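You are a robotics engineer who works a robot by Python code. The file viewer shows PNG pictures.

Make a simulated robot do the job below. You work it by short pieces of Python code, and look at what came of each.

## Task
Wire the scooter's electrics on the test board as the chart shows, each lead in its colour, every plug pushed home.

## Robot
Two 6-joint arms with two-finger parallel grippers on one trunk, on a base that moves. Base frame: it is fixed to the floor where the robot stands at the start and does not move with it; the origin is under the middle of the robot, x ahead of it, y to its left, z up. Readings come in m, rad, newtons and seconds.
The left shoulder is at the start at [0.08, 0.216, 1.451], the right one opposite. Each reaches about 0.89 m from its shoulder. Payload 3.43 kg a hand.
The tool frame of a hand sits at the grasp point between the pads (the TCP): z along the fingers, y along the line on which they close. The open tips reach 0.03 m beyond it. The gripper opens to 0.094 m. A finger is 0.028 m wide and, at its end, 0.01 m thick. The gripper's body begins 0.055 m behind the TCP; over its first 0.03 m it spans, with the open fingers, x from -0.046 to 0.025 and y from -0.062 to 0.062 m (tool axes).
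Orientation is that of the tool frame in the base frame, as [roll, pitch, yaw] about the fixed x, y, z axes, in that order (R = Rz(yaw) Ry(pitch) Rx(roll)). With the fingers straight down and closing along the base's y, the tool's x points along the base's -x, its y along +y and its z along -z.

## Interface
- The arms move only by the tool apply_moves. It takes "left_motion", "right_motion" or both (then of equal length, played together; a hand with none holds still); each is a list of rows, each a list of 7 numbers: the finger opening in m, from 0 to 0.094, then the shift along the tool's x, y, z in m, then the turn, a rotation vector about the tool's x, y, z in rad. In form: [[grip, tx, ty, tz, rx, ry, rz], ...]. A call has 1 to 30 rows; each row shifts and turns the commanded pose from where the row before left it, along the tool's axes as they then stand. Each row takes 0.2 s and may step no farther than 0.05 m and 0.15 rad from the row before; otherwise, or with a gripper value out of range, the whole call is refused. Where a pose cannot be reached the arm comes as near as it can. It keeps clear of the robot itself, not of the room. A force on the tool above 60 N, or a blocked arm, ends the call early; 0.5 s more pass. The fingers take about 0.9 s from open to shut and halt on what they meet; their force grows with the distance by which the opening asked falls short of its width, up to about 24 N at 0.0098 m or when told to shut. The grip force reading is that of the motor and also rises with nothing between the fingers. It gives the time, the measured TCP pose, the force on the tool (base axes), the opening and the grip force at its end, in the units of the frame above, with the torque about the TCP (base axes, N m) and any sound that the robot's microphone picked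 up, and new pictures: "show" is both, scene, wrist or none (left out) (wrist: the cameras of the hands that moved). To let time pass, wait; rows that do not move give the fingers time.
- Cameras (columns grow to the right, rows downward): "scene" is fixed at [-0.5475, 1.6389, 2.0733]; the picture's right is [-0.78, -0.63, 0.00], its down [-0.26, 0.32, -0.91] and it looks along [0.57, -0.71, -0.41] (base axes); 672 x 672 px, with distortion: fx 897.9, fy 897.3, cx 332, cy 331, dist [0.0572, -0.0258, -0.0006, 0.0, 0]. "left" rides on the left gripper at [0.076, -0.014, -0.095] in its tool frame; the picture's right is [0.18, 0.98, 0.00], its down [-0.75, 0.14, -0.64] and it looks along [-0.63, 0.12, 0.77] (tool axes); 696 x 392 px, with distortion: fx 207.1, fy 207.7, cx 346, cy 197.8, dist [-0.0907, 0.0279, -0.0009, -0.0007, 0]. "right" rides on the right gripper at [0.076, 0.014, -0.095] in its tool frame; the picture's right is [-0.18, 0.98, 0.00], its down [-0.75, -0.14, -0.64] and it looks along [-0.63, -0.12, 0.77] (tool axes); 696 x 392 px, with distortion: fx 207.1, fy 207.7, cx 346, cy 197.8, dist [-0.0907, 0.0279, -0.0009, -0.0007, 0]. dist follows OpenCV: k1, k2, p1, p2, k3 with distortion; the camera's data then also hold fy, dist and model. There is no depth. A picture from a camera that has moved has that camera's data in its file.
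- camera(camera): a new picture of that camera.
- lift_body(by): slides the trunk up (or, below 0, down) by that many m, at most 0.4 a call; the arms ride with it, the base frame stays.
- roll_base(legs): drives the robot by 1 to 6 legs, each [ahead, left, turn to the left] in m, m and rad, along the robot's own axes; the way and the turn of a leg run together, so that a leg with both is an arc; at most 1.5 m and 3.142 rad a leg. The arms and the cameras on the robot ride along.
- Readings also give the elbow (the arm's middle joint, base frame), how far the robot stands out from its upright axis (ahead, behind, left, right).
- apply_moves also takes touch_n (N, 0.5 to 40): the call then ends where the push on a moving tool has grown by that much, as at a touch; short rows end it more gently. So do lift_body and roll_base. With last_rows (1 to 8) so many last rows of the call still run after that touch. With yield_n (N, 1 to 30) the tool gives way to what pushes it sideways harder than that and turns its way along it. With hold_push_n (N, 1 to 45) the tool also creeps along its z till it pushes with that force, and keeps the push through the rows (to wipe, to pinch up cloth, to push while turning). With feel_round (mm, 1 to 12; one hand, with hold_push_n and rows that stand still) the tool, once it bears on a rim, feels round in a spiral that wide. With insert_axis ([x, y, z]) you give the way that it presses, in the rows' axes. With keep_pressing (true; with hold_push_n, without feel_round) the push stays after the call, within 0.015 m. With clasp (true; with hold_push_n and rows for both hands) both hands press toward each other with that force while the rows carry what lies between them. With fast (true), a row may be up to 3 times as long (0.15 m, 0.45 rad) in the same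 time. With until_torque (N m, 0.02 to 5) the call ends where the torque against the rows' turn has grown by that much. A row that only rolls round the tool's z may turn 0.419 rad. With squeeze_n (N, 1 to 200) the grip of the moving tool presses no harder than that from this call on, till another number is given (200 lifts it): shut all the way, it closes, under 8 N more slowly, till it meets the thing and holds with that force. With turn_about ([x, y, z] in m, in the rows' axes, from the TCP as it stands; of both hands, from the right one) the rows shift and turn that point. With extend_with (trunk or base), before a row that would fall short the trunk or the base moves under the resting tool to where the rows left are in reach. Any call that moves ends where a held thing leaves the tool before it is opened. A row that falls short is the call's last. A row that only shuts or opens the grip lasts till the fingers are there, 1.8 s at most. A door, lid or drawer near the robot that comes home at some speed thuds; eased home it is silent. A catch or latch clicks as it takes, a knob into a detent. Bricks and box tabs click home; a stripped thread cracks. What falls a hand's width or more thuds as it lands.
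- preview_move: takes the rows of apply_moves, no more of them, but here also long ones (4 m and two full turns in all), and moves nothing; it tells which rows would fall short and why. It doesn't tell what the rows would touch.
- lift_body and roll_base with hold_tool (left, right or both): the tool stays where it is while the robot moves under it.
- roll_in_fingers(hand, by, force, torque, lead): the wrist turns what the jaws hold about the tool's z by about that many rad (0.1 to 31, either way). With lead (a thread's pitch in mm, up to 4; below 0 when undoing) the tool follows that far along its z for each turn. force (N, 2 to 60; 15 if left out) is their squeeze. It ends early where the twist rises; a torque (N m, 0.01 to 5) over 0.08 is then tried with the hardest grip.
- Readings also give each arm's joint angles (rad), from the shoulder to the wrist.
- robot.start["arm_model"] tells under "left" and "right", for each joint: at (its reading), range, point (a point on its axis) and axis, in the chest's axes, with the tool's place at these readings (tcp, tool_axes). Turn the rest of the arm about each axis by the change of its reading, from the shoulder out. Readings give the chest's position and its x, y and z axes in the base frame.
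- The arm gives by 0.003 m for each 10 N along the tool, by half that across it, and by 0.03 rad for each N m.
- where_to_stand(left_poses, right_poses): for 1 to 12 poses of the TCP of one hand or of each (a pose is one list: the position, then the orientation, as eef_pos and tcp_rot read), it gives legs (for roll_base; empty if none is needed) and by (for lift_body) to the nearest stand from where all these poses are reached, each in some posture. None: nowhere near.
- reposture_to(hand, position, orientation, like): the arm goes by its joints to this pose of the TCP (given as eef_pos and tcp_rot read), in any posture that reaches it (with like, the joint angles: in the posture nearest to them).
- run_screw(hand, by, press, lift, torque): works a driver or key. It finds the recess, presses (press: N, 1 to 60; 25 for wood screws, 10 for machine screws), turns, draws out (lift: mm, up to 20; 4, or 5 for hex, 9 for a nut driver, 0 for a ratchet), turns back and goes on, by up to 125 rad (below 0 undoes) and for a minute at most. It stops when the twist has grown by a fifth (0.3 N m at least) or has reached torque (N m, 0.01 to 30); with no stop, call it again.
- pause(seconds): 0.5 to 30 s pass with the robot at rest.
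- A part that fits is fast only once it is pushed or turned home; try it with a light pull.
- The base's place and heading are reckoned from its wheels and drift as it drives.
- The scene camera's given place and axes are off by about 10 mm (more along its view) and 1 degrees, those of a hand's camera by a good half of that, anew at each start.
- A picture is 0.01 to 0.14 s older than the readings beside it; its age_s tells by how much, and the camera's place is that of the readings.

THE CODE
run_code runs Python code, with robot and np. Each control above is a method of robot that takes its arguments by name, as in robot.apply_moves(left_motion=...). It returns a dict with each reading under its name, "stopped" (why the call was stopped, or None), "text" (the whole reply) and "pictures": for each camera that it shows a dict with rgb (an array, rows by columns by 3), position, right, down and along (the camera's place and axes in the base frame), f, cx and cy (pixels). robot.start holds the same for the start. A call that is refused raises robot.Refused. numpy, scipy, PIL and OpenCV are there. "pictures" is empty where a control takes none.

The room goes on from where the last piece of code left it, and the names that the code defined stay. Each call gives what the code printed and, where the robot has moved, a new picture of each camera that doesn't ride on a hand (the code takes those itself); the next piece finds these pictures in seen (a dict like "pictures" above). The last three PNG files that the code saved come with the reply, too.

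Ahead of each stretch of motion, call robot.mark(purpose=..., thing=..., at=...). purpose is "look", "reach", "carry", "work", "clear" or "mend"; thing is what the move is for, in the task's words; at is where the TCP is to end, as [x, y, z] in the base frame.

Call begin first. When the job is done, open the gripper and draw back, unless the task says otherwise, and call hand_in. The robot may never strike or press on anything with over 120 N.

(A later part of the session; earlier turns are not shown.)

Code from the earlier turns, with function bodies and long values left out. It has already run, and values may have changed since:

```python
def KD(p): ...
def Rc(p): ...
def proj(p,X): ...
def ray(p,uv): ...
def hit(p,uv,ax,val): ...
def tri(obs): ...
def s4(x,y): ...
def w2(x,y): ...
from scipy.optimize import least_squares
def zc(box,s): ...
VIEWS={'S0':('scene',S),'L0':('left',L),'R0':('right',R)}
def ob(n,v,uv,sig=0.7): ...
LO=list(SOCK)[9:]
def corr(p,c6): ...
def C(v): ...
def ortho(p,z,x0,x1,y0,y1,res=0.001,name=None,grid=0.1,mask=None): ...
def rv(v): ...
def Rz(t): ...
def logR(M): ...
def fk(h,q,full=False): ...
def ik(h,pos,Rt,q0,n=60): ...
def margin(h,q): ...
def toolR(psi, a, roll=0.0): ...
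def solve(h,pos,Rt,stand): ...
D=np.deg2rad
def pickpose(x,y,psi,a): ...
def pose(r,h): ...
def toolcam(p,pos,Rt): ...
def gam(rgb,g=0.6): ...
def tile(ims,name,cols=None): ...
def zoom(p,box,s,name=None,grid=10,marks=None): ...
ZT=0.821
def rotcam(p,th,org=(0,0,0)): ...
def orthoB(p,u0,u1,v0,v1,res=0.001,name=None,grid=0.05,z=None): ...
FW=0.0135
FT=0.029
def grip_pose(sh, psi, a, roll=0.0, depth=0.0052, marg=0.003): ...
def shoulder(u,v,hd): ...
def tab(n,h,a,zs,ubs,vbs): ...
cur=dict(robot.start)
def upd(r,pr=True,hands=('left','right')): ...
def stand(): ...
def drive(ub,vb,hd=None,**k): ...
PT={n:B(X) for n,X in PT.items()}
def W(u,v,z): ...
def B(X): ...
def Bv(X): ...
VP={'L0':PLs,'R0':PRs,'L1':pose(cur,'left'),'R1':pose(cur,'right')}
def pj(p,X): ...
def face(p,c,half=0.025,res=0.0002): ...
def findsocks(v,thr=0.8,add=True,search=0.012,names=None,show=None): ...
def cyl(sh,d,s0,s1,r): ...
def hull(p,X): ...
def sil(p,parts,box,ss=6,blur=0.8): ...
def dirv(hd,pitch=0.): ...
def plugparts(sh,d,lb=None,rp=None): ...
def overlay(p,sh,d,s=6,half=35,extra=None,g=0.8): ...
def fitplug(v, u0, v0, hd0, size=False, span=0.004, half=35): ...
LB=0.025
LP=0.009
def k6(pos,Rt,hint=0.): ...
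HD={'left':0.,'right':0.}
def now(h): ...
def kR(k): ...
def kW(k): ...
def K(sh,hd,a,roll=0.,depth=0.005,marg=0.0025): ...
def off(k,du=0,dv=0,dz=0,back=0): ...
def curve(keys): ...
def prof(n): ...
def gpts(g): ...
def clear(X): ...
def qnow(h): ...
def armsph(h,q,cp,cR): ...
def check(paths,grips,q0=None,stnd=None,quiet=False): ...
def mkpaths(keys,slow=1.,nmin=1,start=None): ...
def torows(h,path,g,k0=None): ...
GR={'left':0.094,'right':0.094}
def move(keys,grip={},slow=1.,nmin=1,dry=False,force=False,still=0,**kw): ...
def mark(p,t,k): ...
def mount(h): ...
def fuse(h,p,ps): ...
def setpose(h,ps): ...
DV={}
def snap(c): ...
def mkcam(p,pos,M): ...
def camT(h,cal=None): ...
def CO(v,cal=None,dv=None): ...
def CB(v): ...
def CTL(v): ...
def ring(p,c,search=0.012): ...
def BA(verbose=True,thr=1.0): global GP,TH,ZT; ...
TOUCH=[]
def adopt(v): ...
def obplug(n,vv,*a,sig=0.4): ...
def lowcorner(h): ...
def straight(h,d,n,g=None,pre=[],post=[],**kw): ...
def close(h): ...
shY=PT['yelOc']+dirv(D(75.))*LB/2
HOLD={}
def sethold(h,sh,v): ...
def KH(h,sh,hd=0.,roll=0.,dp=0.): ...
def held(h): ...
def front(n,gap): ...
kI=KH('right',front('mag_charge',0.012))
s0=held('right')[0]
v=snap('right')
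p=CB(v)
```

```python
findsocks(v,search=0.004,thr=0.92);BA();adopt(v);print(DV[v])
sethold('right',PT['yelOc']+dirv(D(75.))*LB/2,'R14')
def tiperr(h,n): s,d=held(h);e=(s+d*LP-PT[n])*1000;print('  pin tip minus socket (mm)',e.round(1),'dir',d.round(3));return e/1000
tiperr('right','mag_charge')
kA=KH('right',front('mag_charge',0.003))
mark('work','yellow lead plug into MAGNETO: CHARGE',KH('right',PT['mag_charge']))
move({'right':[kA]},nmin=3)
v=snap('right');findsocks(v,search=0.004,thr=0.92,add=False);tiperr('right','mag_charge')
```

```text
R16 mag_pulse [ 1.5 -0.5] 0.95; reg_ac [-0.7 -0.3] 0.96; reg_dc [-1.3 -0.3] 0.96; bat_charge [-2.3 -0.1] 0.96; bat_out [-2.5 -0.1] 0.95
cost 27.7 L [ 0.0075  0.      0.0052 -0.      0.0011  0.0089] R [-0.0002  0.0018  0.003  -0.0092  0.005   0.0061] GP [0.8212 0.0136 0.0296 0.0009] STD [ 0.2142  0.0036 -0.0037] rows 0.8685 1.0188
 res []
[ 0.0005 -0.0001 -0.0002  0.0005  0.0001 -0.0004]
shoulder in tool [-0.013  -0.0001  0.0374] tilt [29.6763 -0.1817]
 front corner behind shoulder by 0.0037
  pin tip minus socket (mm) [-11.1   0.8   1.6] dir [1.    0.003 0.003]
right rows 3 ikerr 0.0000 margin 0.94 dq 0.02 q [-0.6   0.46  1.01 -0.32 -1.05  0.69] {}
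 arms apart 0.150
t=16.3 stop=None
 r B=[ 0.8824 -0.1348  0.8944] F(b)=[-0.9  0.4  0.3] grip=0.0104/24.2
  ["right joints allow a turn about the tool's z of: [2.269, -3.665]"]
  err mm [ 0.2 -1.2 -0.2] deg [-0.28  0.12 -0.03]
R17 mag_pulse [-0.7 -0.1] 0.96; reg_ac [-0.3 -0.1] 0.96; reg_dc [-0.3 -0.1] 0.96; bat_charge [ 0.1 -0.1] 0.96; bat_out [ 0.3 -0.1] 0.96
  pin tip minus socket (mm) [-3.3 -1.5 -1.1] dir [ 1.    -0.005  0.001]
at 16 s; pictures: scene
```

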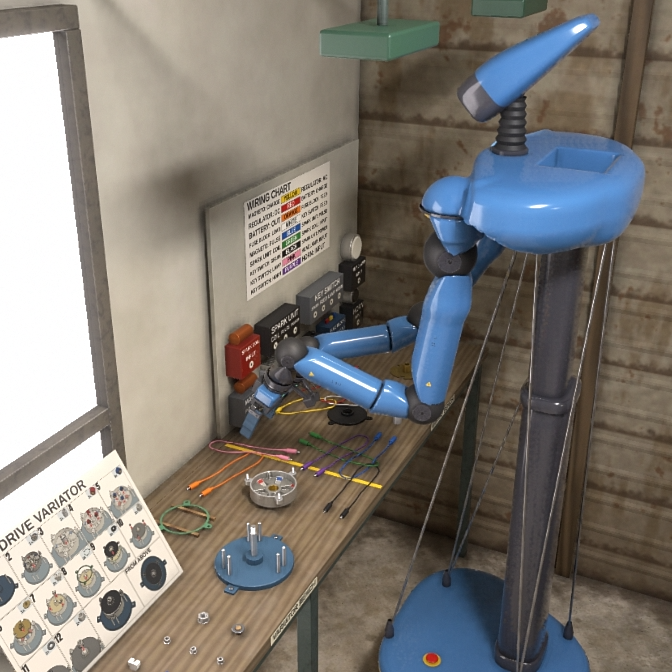

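```python
def localize(v,thr=0.93,search=0.004,near=0.25,sp=0.0008,names=None):
    h=VIEWS[v][0];out=findsocks(v,search=search,thr=thr,add=False,names=names);p=CB(v)
    out={n:x for n,x in out.items() if abs(PT[n][1]-p['position'][1])<near}
    if not out: print('  no rings');return
    uv=np.array([pj(p,X) for X,_ in out.values()]);X=np.array([W(*PT[n]) for n in out])
    f=lambda d:np.r_[((pj(CO(v,None,{v:d}),X)-uv)/0.3).ravel(),d/np.array([sp]*3+[.0015]*3)]
    s=least_squares(f,np.zeros(6),loss='soft_l1',x_scale=.001);DV[v]=s.x;adopt(v);print('  local',(Bv(s.x[:3])*1000).round(1),'cost %.1f'%s.cost)
localize(v);e=tiperr('right','mag_charge')
Rt=kR(now('right'));pre=[[0]+(Rt.T@np.array([0.0005,-e[1]/2,-e[2]/2])).tolist()+[0,0,0]]*2
r=straight('right',[0.006,0,0],6,pre=pre,touch_n=4)
v=snap('right');localize(v);e=tiperr('right','mag_charge');print(r['right_wrist_torque'])
p=CB(v);overlay(p,*held('right'),s=8,half=45,g=0.6,extra=[pj(p,PT['mag_charge'])]).save('b.png')
```

```text
R17 mag_pulse [-0.7 -0.1] 0.96; reg_ac [-0.3 -0.1] 0.96; reg_dc [-0.3 -0.1] 0.96; bat_charge [ 0.1 -0.1] 0.96; bat_out [ 0.3 -0.1] 0.96
  local [-0.3  0.6  0.2] cost 0.4
  pin tip minus socket (mm) [-3.6 -1.  -0.9] dir [ 1.    -0.005  0.001]
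t=18.5 stop=stopped in row 8 (right hand): the force on the tool changed by as much as was asked; the commanded pose now lies on the row's line, as far along as the tool got
 r B=[ 0.8861 -0.1324  0.8946] F(b)=[0.4 1.1 0.6] grip=0.0104/24.1
  ["right joints allow a turn about the tool's z of: [2.269, -3.665]", "stopped in row 8 (right hand): the force on the tool changed by as much as was asked; the commanded pose now lies on the row's line, as far along as the tool got"]
R18 mag_pulse [-0.3  0.1] 0.97; reg_ac [0.3 0.3] 0.97; reg_dc [0.3 0.3] 0.96; bat_charge [0.9 0.5] 0.96
  local [-0.4  0.2  0. ] cost 0.3
  pin tip minus socket (mm) [ 0.6  0.6 -0.1] dir [ 1.    -0.005  0.003]
[0.03, -0.01, 0.05]
at 18 s; pictures: scene, b.png
```

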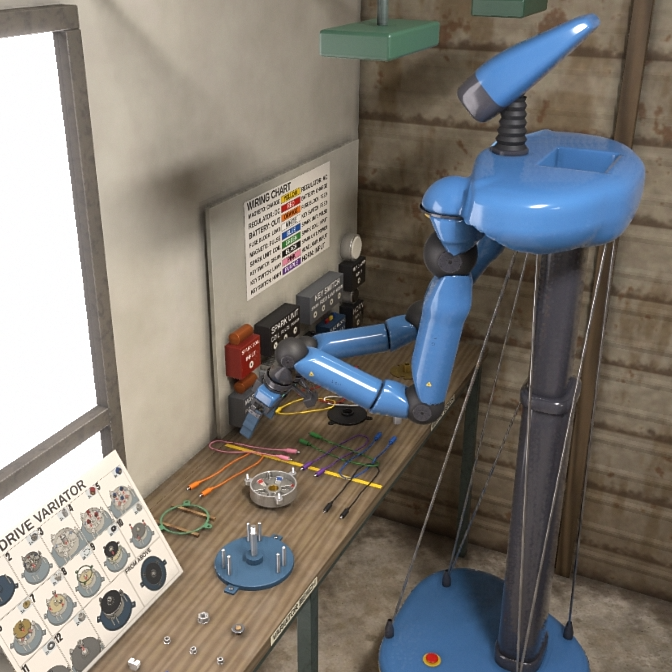

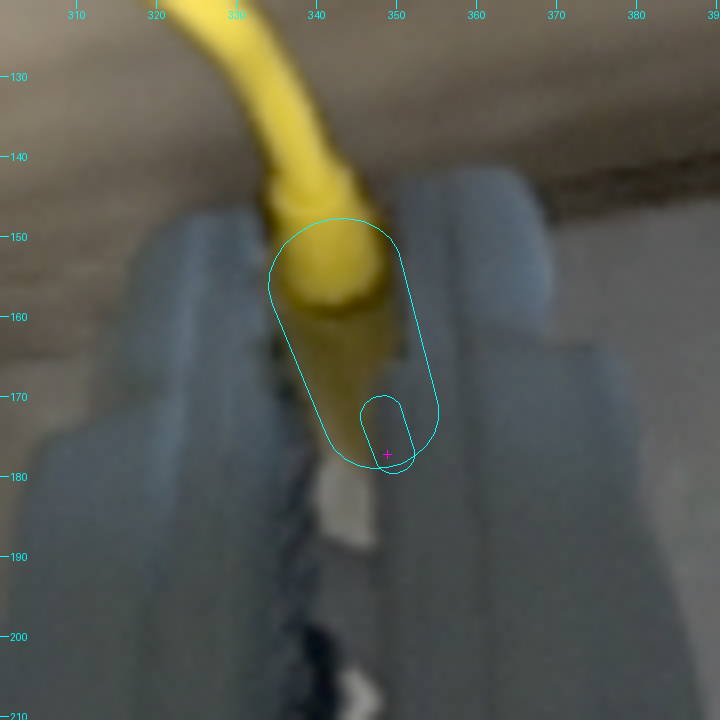

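```python
Z7=[0,0,0,0,0,0,0]
r=straight('right',[0.003,-0.0003,0],3,post=[Z7]*2)
v=snap('right');localize(v);e=tiperr('right','mag_charge');print(r['right_wrist_torque'])
p=CB(v);overlay(p,*held('right'),s=8,half=45,g=0.6,extra=[pj(p,PT['mag_charge'])]).save('b.png')
```

```text
t=19.5 stop=None
 r B=[ 0.8871 -0.1334  0.8944] F(b)=[-5.   0.5  0.6] grip=0.0104/24.4
  ["right joints allow a turn about the tool's z of: [2.269, -3.665]"]
R19 mag_pulse [-0.5  0.3] 0.96; reg_ac [-0.1  0.3] 0.97; reg_dc [-0.1  0.3] 0.96; bat_charge [0.5 0.3] 0.96
  local [-0.3  0.4 -0.2] cost 0.2
  pin tip minus socket (mm) [ 1.   0.4 -0.5] dir [ 1.    -0.002 -0.001]
[0.02, 0.12, 0.07]
at 20 s; pictures: scene, b.png
```

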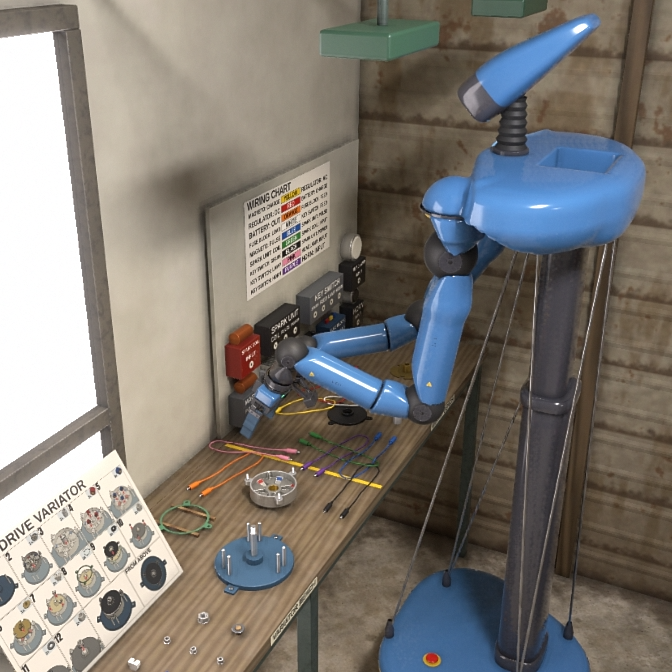

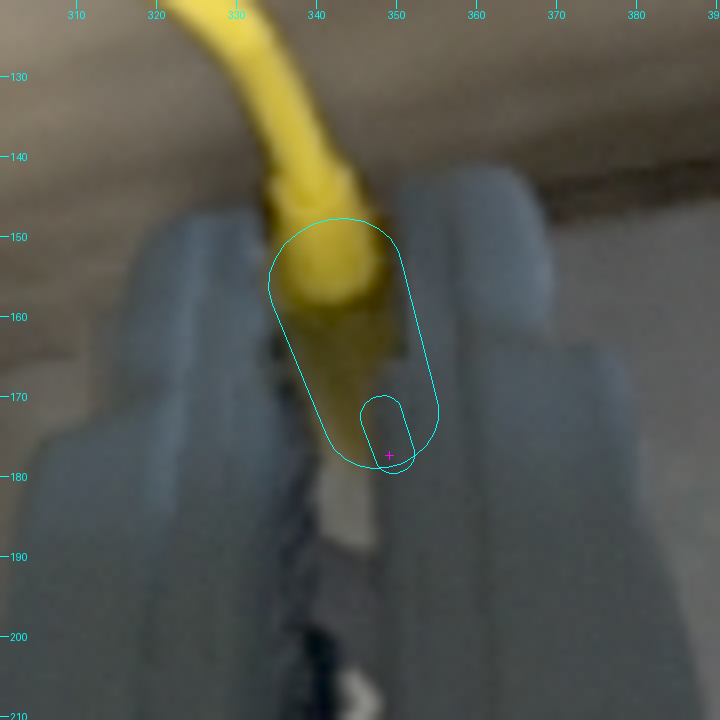

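```python
def feel(h,mm=2,push=15):
    ax=(kR(now(h)).T@np.array([1.,0,0])).tolist()
    r=robot.apply_moves(**{h+'_motion':[[GR[h],0,0,0,0,0,0]]*3},hold_push_n=push,feel_round=mm,insert_axis=ax);return upd(r,hands=[h])
r=feel('right',2,15)
v=snap('right');localize(v);e=tiperr('right','mag_charge');print(r['right_wrist_torque'])
p=CB(v);overlay(p,*held('right'),s=8,half=45,g=0.6,extra=[pj(p,PT['mag_charge'])]).save('b.png')
```

```text
t=36.0 stop=None
 r B=[ 0.8937 -0.1337  0.8941] F(b)=[-7.2  3.6  3.1] grip=0.0106/24.5
  ["right joints allow a turn about the tool's z of: [2.269, -3.665]", 'the right tool went since the first touch: [0.0076, 0.0011, 0.0]', 'heard: snap']
R20 mag_pulse [-0.5 -0.7] 0.96; reg_ac [-0.9 -0.7] 0.96; reg_dc [-1.1 -0.5] 0.96; bat_charge [-1.1 -0.5] 0.96
  local [0.4 0.6 0.5] cost 0.7
  pin tip minus socket (mm) [ 8.7 -0.1 -0.5] dir [ 1.     0.001 -0.004]
[0.06, 0.1, 0.15]
at 36 s; pictures: scene, b.png
```

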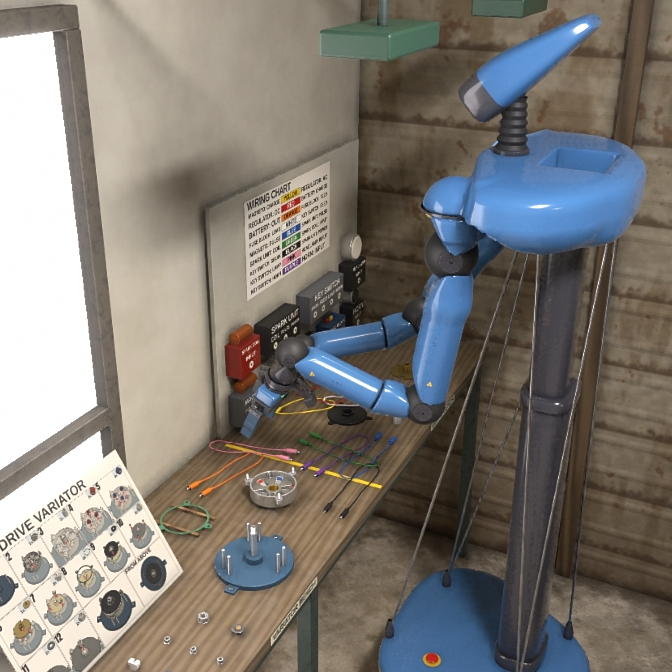

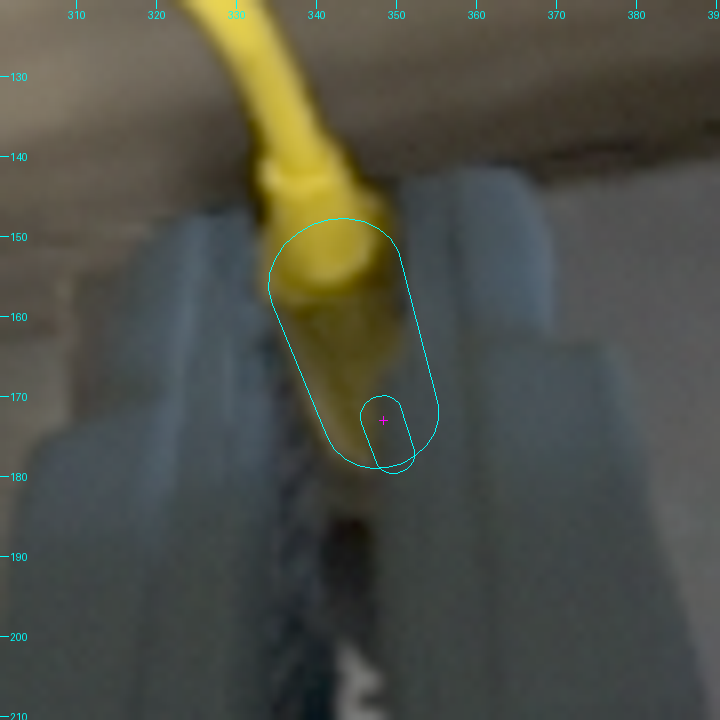

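```python
r=straight('right',[-0.004,0.0005,0.0005],3,post=[Z7]*2)
v=snap('right');localize(v);e=tiperr('right','mag_charge')
```

```text
t=37.0 stop=None
 r B=[ 0.8936 -0.1337  0.8937] F(b)=[1.1 3.8 1.6] grip=0.0106/23.5
  ["right joints allow a turn about the tool's z of: [2.269, -3.665]"]
R21 mag_pulse [ 0.1 -0.3] 0.96; reg_ac [-0.5 -0.5] 0.96; reg_dc [-0.9 -0.5] 0.96; bat_charge [-1.1 -0.5] 0.96
  local [0.5 0.  0.1] cost 0.4
  pin tip minus socket (mm) [ 8.5  0.1 -0.6] dir [1.    0.005 0.006]
at 37 s; pictures: scene
```

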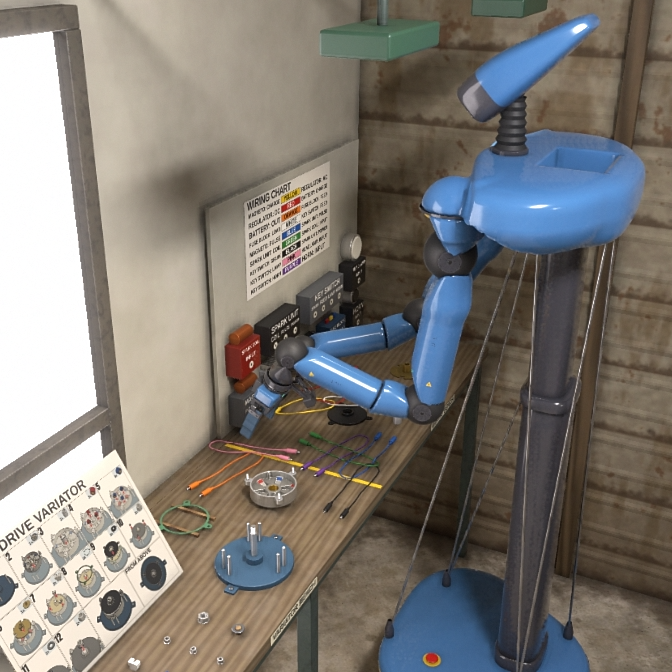

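```python
r=straight('right',[-0.0015,0.001,0.0003],2,post=[Z7]*2)
v=snap('right');localize(v);e=tiperr('right','mag_charge')
```

```text
t=37.9 stop=None
 r B=[ 0.8935 -0.1335  0.8936] F(b)=[4.6 2.2 0.3] grip=0.0106/24.1
  ["right joints allow a turn about the tool's z of: [2.269, -3.665]"]
R22 mag_pulse [ 0.3 -0.7] 0.96; reg_ac [-0.1 -0.9] 0.96; reg_dc [-0.5 -1.1] 0.96; bat_charge [-0.5 -1.1] 0.96
  local [ 0.4 -0.2  0.6] cost 0.7
  pin tip minus socket (mm) [ 8.6  0.  -0.5] dir [1.    0.002 0.007]
at 38 s; pictures: scene
```

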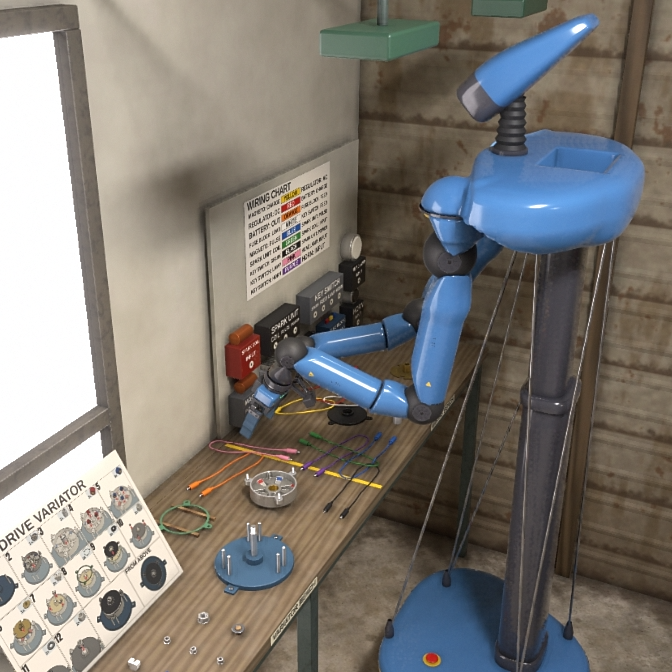

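```python
FT=0.0295
sh,hd,im=fitplug(v,0.879,-0.247,76);im.save('a.png')
for a_,hd_,ro in((45,76,0),(45,73,3),(45,73,-3),(48,73,-4),(40,73,-4)):
    k=K(sh,hd_,a_,ro,depth=.005);print(a_,hd_,ro,[(nm,[(round(d,4),o) for d,o in clear(k[:3]+X@kR(k).T) if d<.03]) for nm,X in zip(('fing','body','cam'),gpts(.024))])
orthoB=lambda v,u0,u1,v0,v1,res=0.001,name=None,grid=0.05,z=None: ortho(CB(v),ZT+0.003 if z is None else z,u0,u1,v0,v1,res,name,grid)
vs=snap('scene');vl=snap('left')
tile([zoom(VIEWS[vs][1],(230,340,400,440),5),zoom(VIEWS[vl][1],(0,60,340,330),2,grid=50)],'b.png');
```

```text
R22 centre [ 0.8777 -0.2533] hd 78.8 sh [ 0.8801 -0.241   0.8267] cost 0.812 []
45 76 0 [('fing', [(np.float64(0.0005), 'table'), (np.float64(0.0214), 'lowbox')]), ('body', [(np.float64(0.0057), 'lowbox'), (np.float64(0.018), 'deco')]), ('cam', [])]
45 73 3 [('fing', [(np.float64(-0.0006), 'table'), (np.float64(0.0212), 'lowbox')]), ('body', [(np.float64(0.0047), 'lowbox'), (np.float64(0.0185), 'deco')]), ('cam', [(np.float64(0.0286), 'table')])]
45 73 -3 [('fing', [(np.float64(-0.0006), 'table'), (np.float64(0.0243), 'lowbox')]), ('body', [(np.float64(0.0133), 'lowbox'), (np.float64(0.0269), 'deco')]), ('cam', [(np.float64(0.0286), 'table')])]
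48 73 -4 [('fing', [(np.float64(-0.001), 'table'), (np.float64(0.0246), 'lowbox')]), ('body', [(np.float64(0.0157), 'lowbox')]), ('cam', [(np.float64(0.0218), 'table')])]
40 73 -4 [('fing', [(np.float64(-0.001), 'table'), (np.float64(0.0245), 'lowbox')]), ('body', [(np.float64(0.013), 'lowbox'), (np.float64(0.0262), 'deco')]), ('cam', [])]
at 38 s; pictures: a.png, b.png
```

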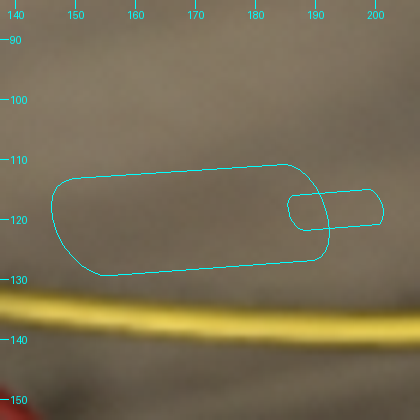

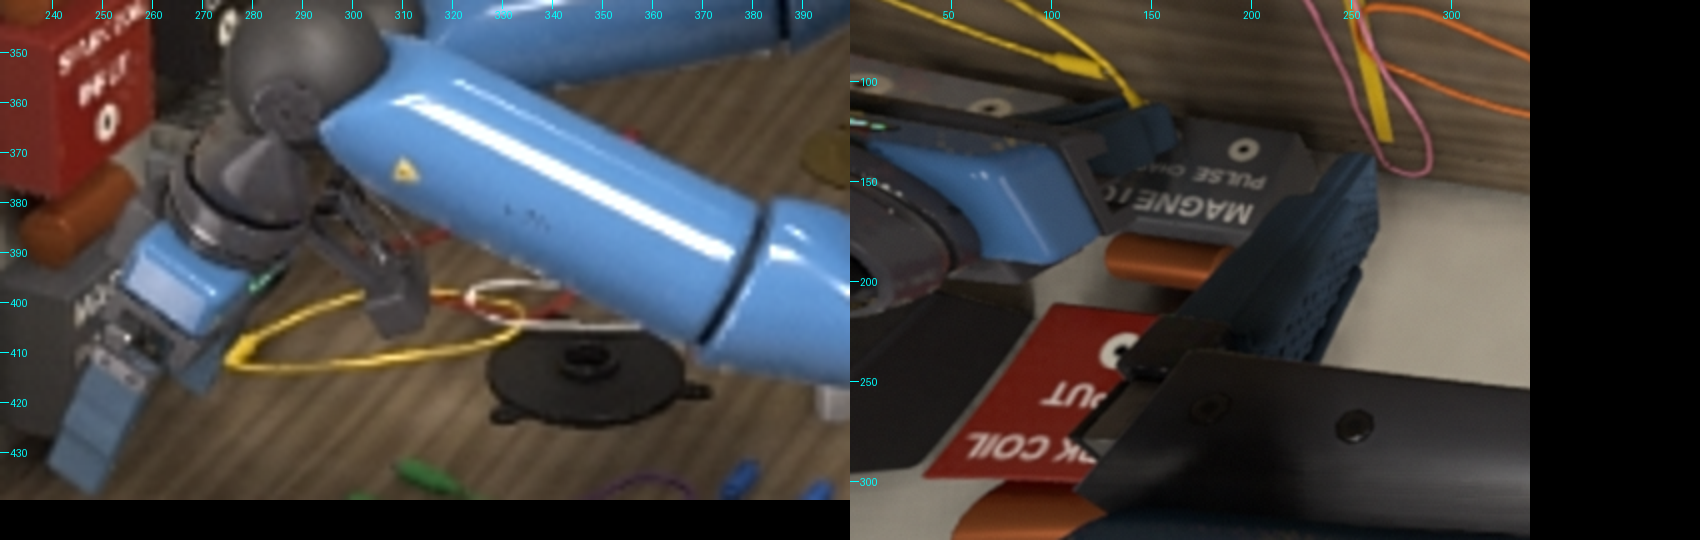

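```python
tile([orthoB(vs,0.55,0.95,-0.65,-0.05,0.0007),orthoB(v,0.55,0.95,-0.65,-0.05,0.0007),orthoB('R1',0.55,0.95,-0.65,-0.05,0.0007),orthoB('R16',0.55,0.95,-0.65,-0.05,0.0007)],'a.png',2)
zoom(gam(VIEWS[v][1]['rgb'],.8),(0,0,696,392),2,'b.png',grid=50)
zoom(gam(VIEWS['R1'][1]['rgb'],.7),(320,80,470,165),10,'c.png');
```

```text
at 38 s; pictures: a.png, b.png, c.png
```

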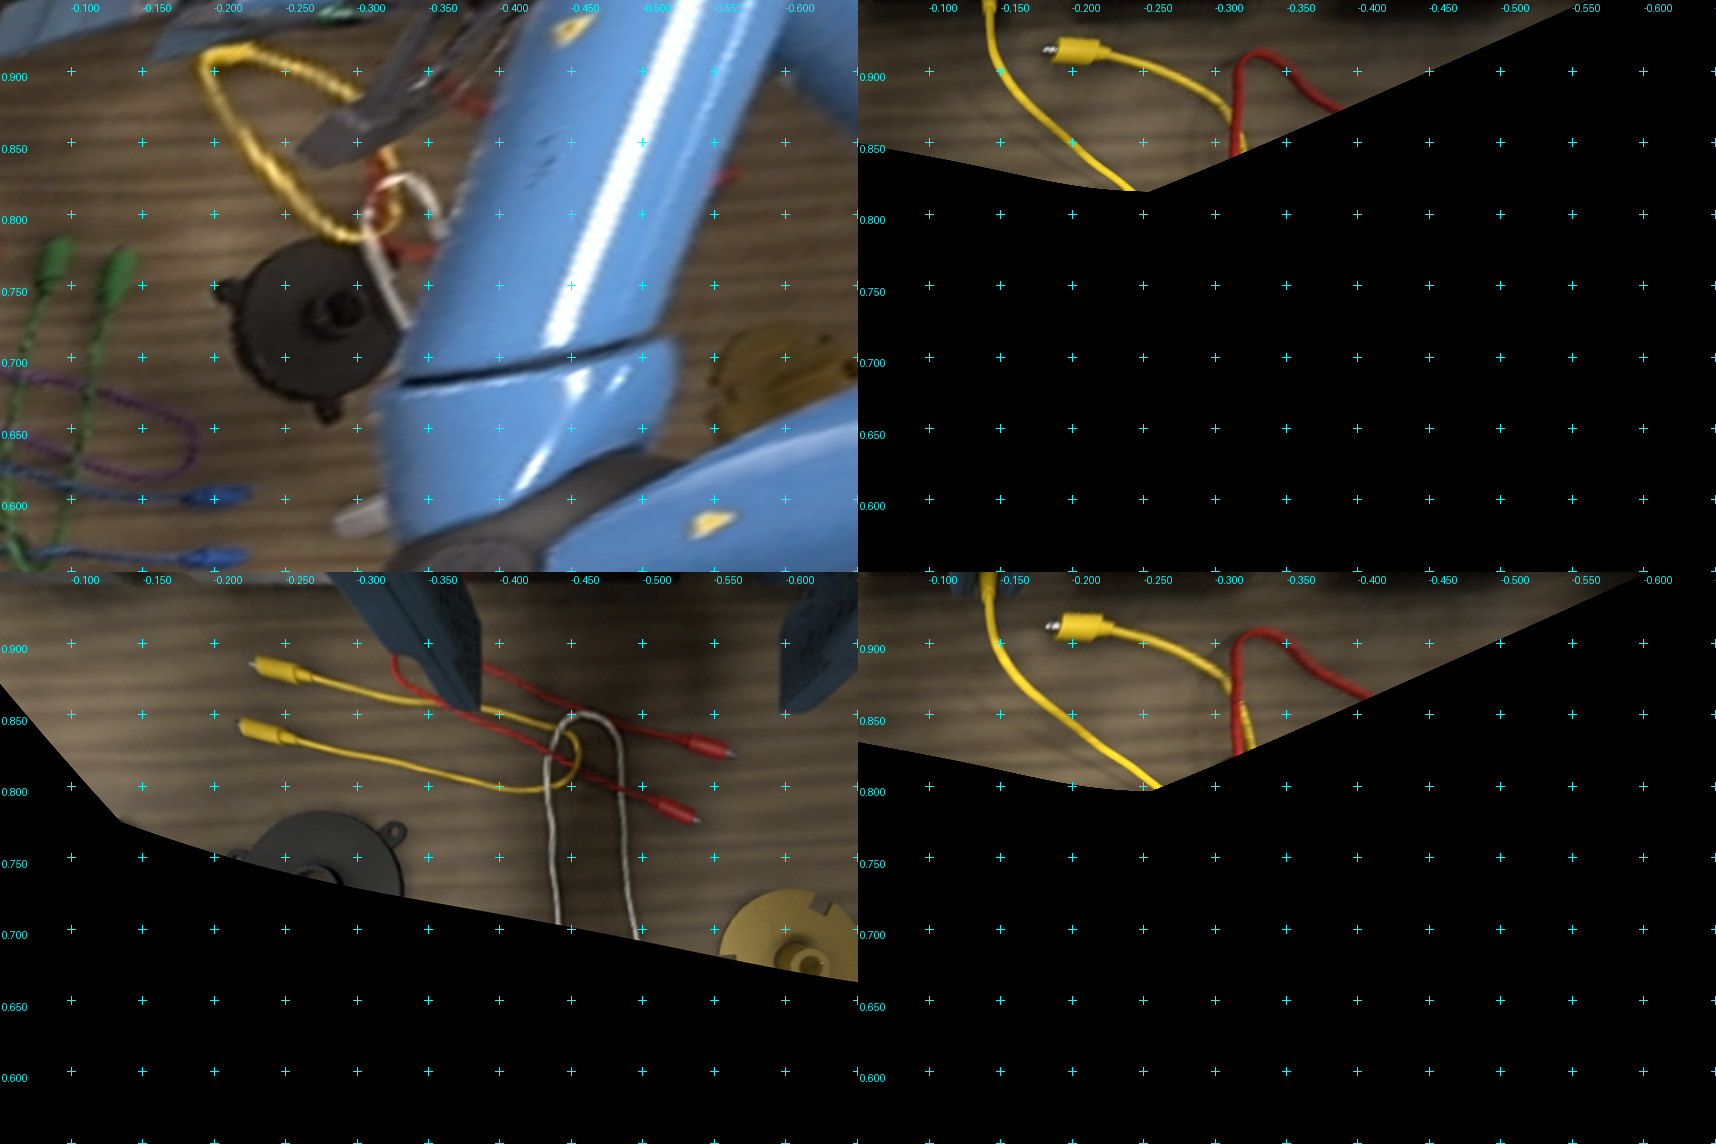

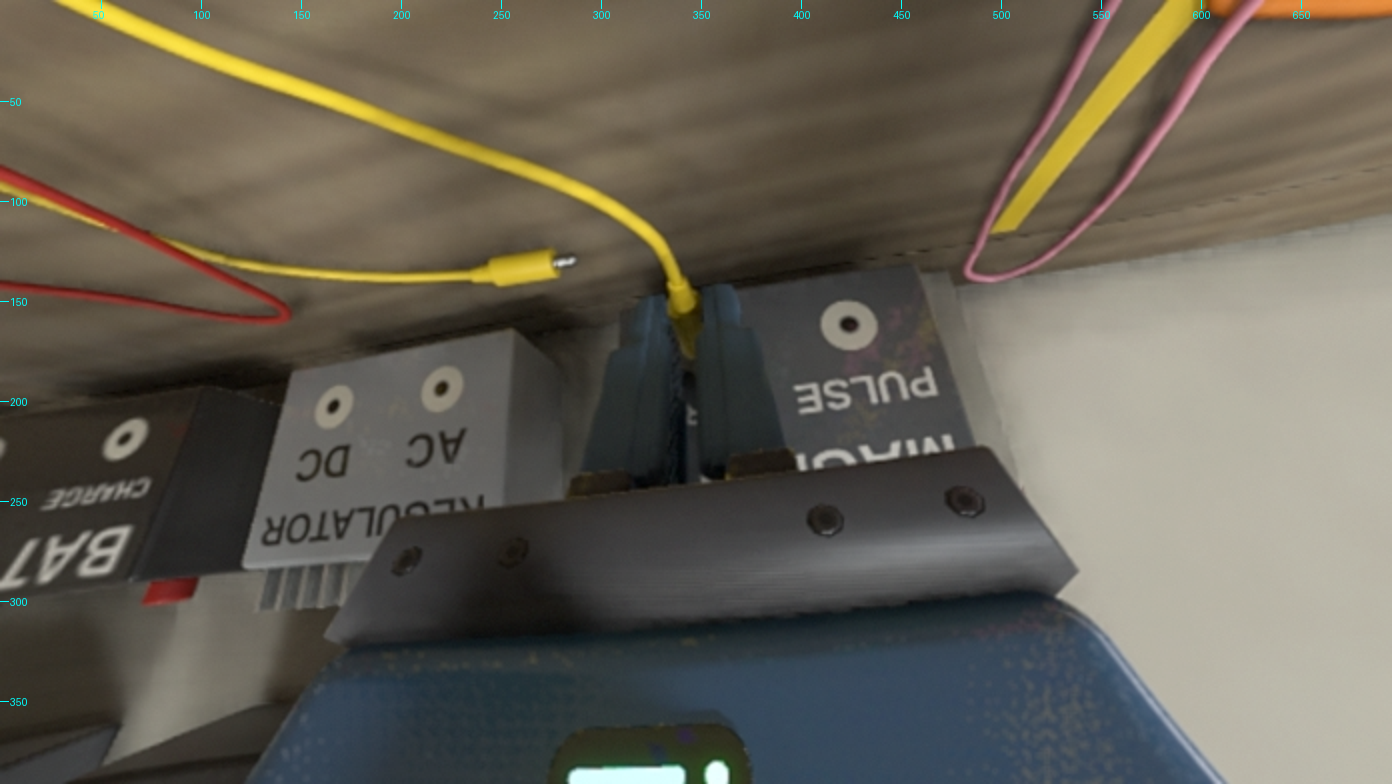

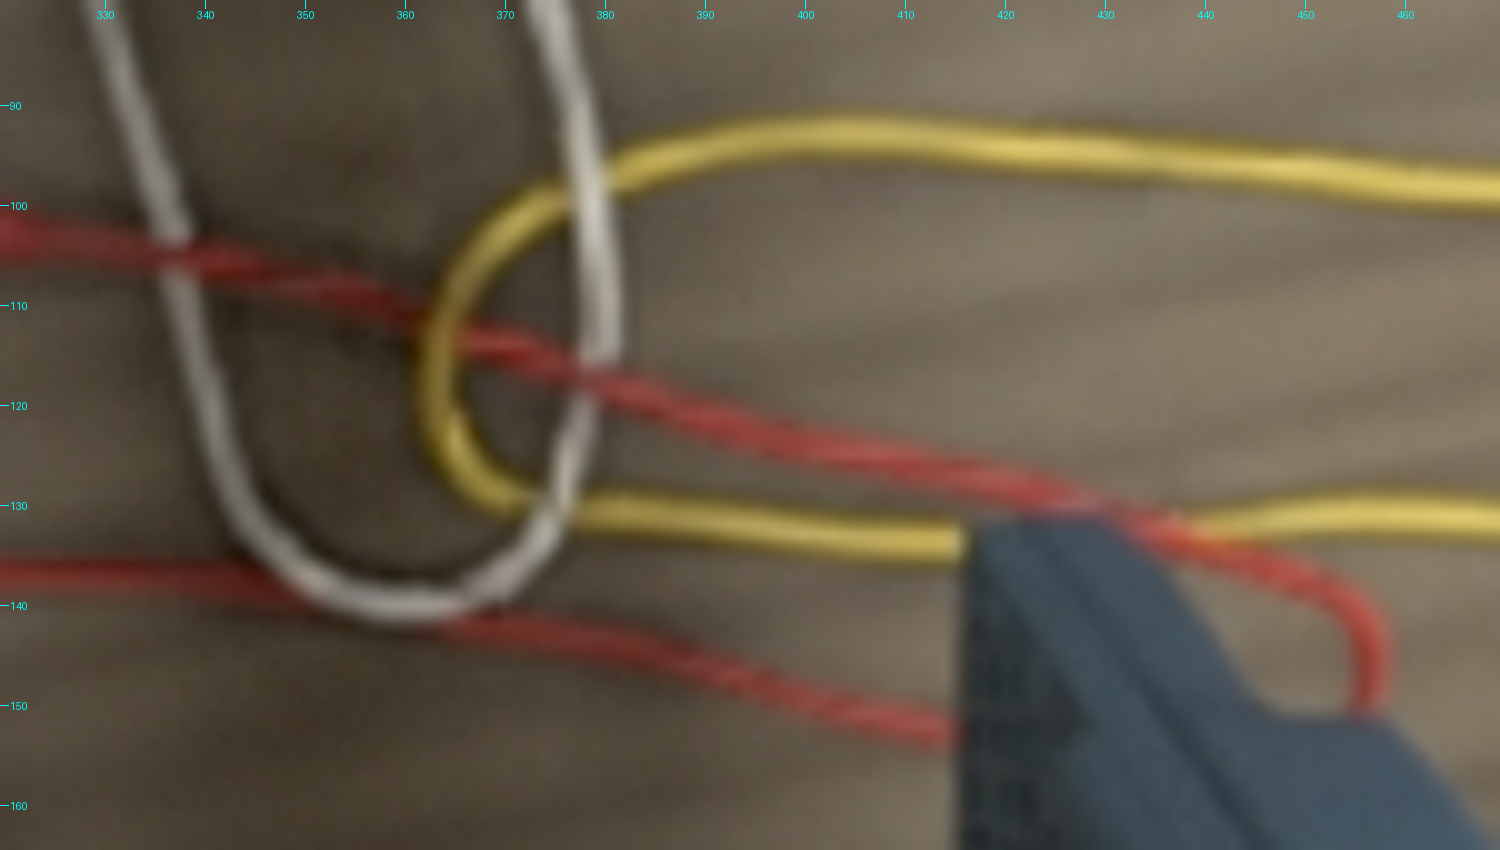

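```python
sh,hd,im=fitplug(v,0.908,-0.203,85)
def Kc(u,v,hd,a,dz=0.,roll=0.):
    Rt=toolR(D(hd),D(a),D(roll));return np.r_[np.array([u,v,ZT+dz])-Rt@np.array([FW,0,FT]),D(hd),D(a),D(roll)]
def release(h,g=0.026):
    r=robot.apply_moves(**{h+'_motion':[[g,0,0,0,0,0,0]]});GR[h]=g;return upd(r,hands=[h])
kp=Kc(0.878,-0.288,50,45,dz=0.035)
k0=now('right');keys=[off(k0,back=0.02,du=-0.004),Kc(0.862,-0.20,22,37,dz=0.075),kp]
move({'right':keys},{'right':0.026},dry=True)
mark('clear','yellow lead plug',keys[0]);release('right')
mark('mend','yellow lead, its plug too near the board',kp)
move({'right':keys})
v=snap('right');localize(v)
zoom(gam(VIEWS[v][1]['rgb'],.8),(100,0,600,280),3,'b.png',grid=20);orthoB(v,0.78,0.95,-0.38,-0.1,0.0003,'a.png',grid=0.02,z=ZT+.002);
```

```text
R22 centre [ 0.9115 -0.1996] hd 83.6 sh [ 0.9129 -0.1872  0.8267] cost 0.036 []
right rows 9 ikerr 0.0000 margin 0.88 dq 0.31 q [-0.03  0.19  1.27  0.68 -1.   -1.09] {('fing', 'lowbox'): (0.0149, 0)}
 arms apart 0.148
t=39.5 stop=None
 r B=[ 0.8945 -0.1345  0.8936] F(b)=[-0.2  1.1  0.4] grip=0.0259/0.0
  ["right joints allow a turn about the tool's z of: [2.269, -3.665]"]
right rows 9 ikerr 0.0000 margin 0.88 dq 0.31 q [-0.03  0.19  1.27  0.68 -1.   -1.09] {('fing', 'lowbox'): (0.0144, 0)}
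 arms apart 0.148
t=41.8 stop=None
 r B=[ 0.8677 -0.2969  0.8885] F(b)=[ 0.6 -0.4  0.9] grip=0.0259/0.0
  ["right joints allow a turn about the tool's z of: [4.014, -1.92]"]
  err mm [-3.  -0.2  1.9] deg [-0.05 -0.42  0.02]
R25 reg_ac [1.1 1.3] 0.97
  local [ 0.4 -0.6 -1.3] cost 1.4
at 42 s; pictures: scene, b.png, a.png
```

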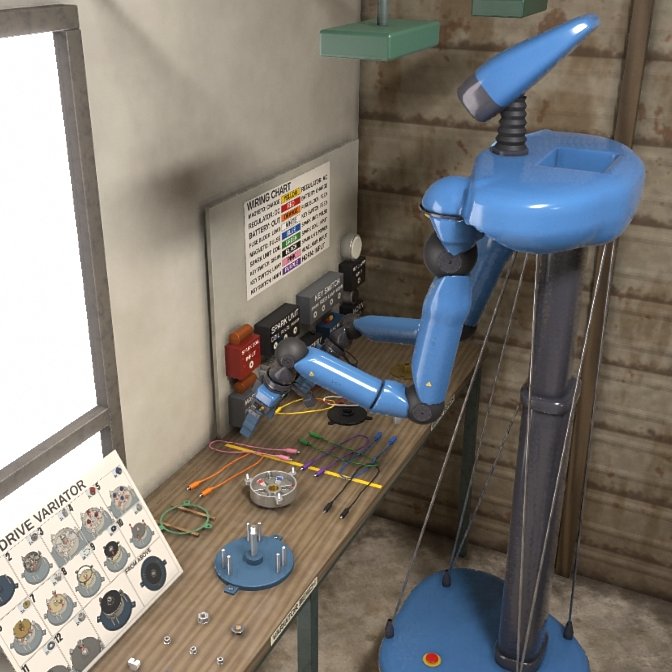

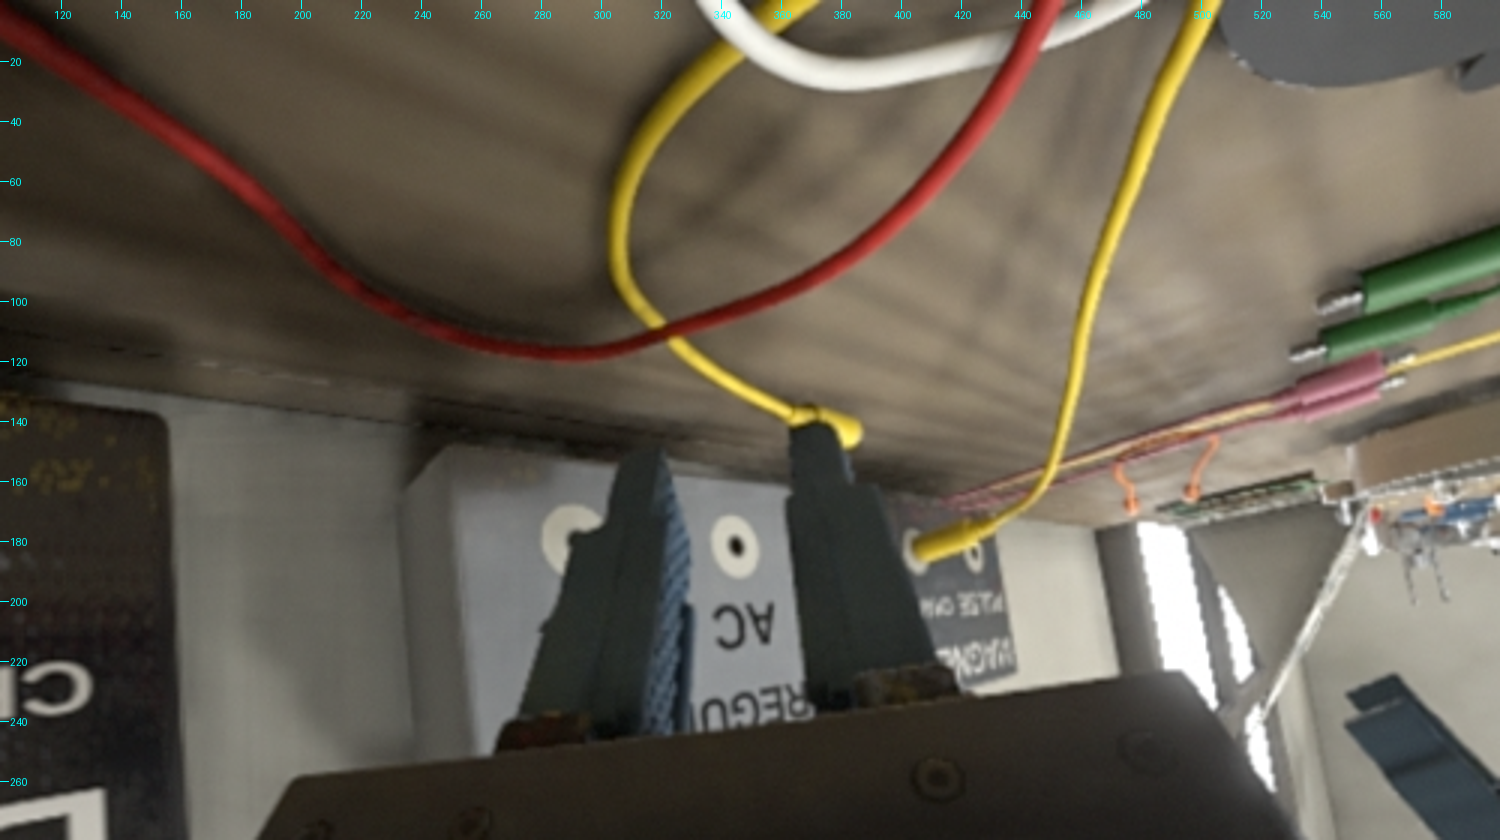

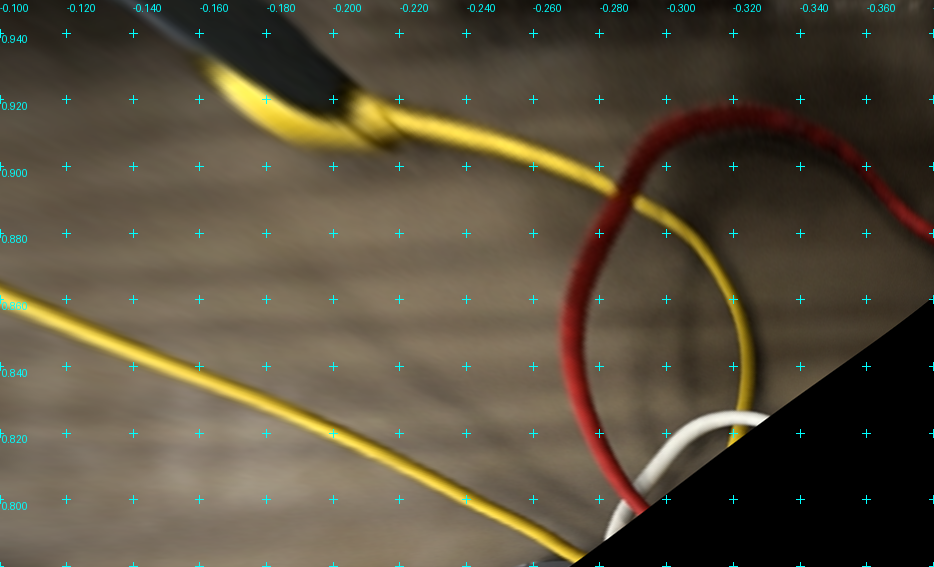

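```python
kq=Kc(0.8945,-0.2735,52,45,dz=0.004)
move({'right':[off(kq,dz=0.012,back=0.004),kq]},{'right':0.012},slow=2.5,nmin=4,still=2)
v=snap('right');localize(v);print(lowcorner('right'))
p=CB(v);zoom(gam(VIEWS[v][1]['rgb'],.7),(270,90,420,210),7,'b.png',marks=pj(p,np.array([[0.8965,-0.274,ZT+.002],[0.902,-0.26,ZT+.002]])));
```

```text
right rows 4 ikerr 0.0000 margin 1.00 dq 0.09 q [-0.05  0.29  1.03  0.75 -0.9  -1.21] {('fing', 'lowbox'): (0.0051, 3), ('body', 'lowbox'): (0.0064, 3), ('fing', 'table'): (0.004, 3)}
 arms apart 0.311
t=43.1 stop=None
 r B=[ 0.8879 -0.2817  0.8567] F(b)=[1.4 0.2 0. ] grip=0.0119/0.0
  ["right joints allow a turn about the tool's z of: [4.189, -1.745]"]
  err mm [0.4 0.8 1.1] deg [-0.27  0.09 -0.15]
R26 
  no rings
[ 0.8939 -0.2727  0.8258]
at 43 s; pictures: scene, b.png
```

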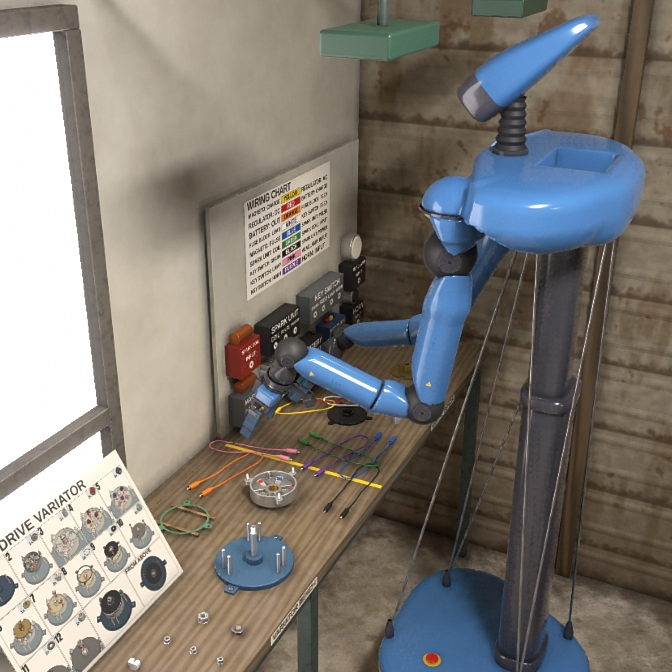

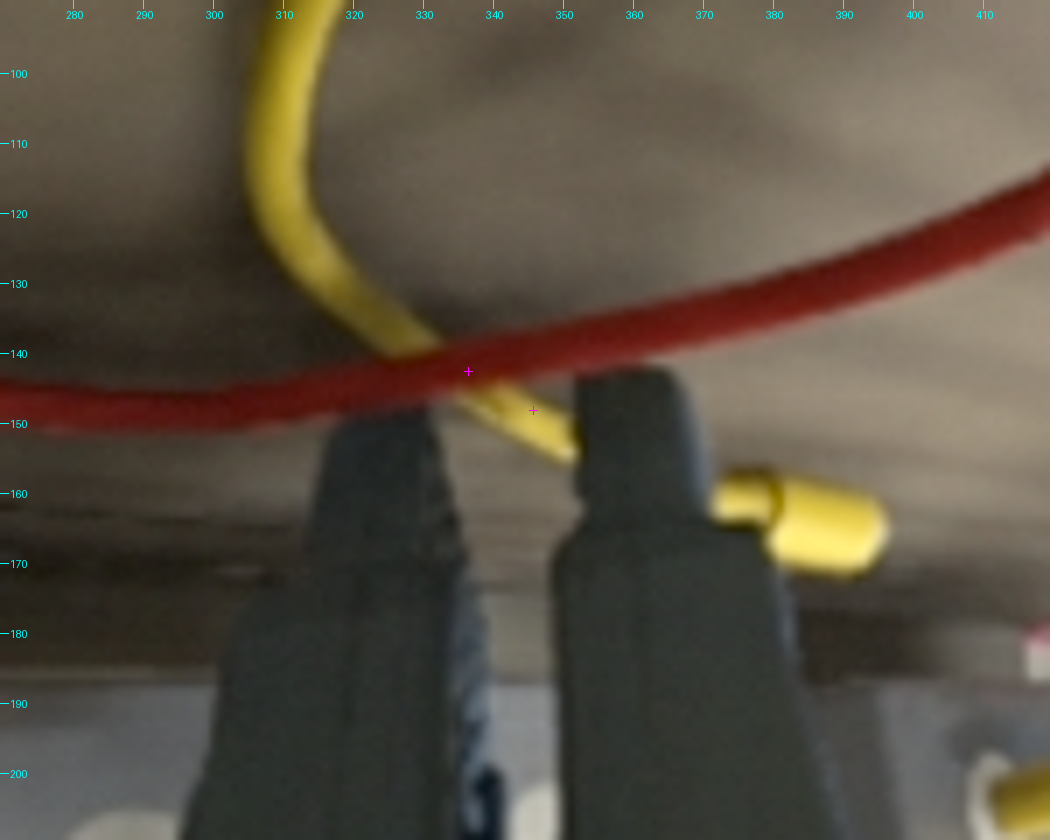

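```python
Rt=kR(now('right'));pre=[[0.012]+(Rt.T@np.array([0.0009,-0.0007,-0.001])).tolist()+[0,0,0]]
r=straight('right',[0,0,-0.006],8,pre=pre,touch_n=2.5);print(lowcorner('right'))
close('right')
v=snap('right');zoom(gam(VIEWS[v][1]['rgb'],.7),(270,90,420,210),5,'b.png');
```

```text
t=44.6 stop=stopped in row 4 (right hand): the force on the tool changed by as much as was asked; the commanded pose now lies on the row's line, as far along as the tool got
 r B=[ 0.8877 -0.2812  0.8545] F(b)=[-0.2  0.1  0.8] grip=0.0115/0.0
  ["right joints allow a turn about the tool's z of: [4.189, -1.745]", "stopped in row 4 (right hand): the force on the tool changed by as much as was asked; the commanded pose now lies on the row's line, as far along as the tool got"]
[ 0.8948 -0.2723  0.8241]
t=45.3 stop=None
 r B=[ 0.8878 -0.2812  0.8546] F(b)=[0.1 0.3 0.6] grip=0.0000/18.8
  ["right joints allow a turn about the tool's z of: [4.189, -1.745]"]
at 45 s; pictures: scene, b.png
```

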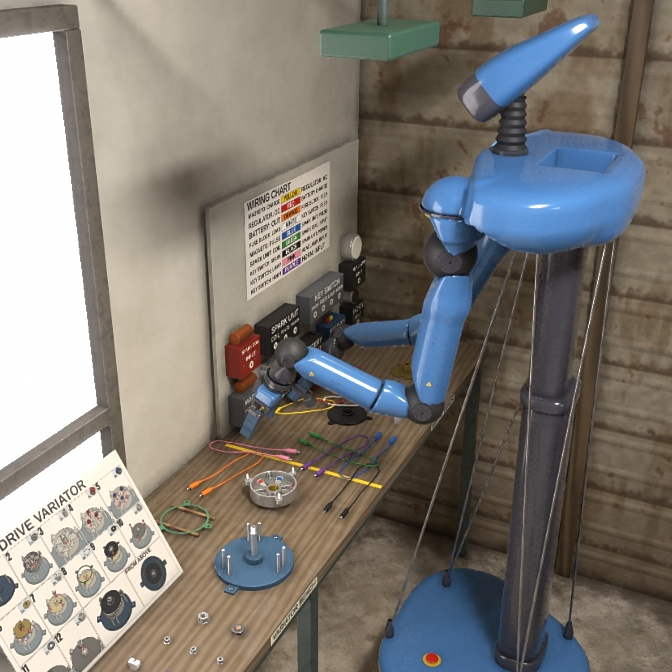

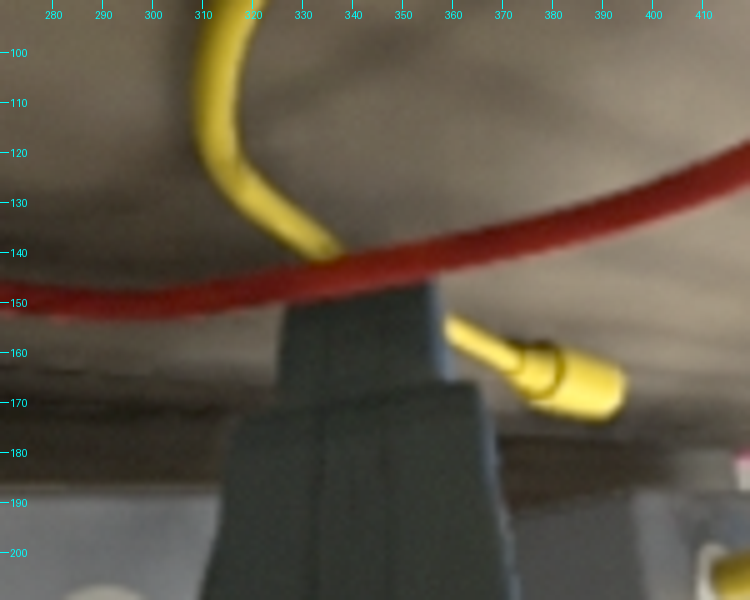

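```python
robot.mark(purpose='mend',thing='yellow lead, its plug too near the board',at=list(cur['right_eef_pos']))
Rt=kR(now('right'));up=(Rt.T@np.array([0,0,0.002])).tolist()
r=robot.apply_moves(right_motion=[[0]+up+[0,0,0],[0.014,0,0,0,0,0,0]]);GR['right']=0.014;upd(r,hands=['right'])
v=snap('right');p=CB(v);c=lowcorner('right');print(c)
k=now('right');lat=kR(k)[:,1]
M=[np.r_[(c+lat*s)[:2],ZT+.002] for s in(-.007,0,.007)]
zoom(gam(VIEWS[v][1]['rgb'],.7),(290,110,400,180),9,'b.png',marks=pj(p,np.array(M)));
```

```text
t=46.2 stop=None
 r B=[ 0.8887 -0.2821  0.8567] F(b)=[0.2 0.3 0. ] grip=0.0142/0.1
  ["right joints allow a turn about the tool's z of: [4.189, -1.745]"]
[ 0.8946 -0.2726  0.8254]
at 46 s; pictures: scene, b.png
```

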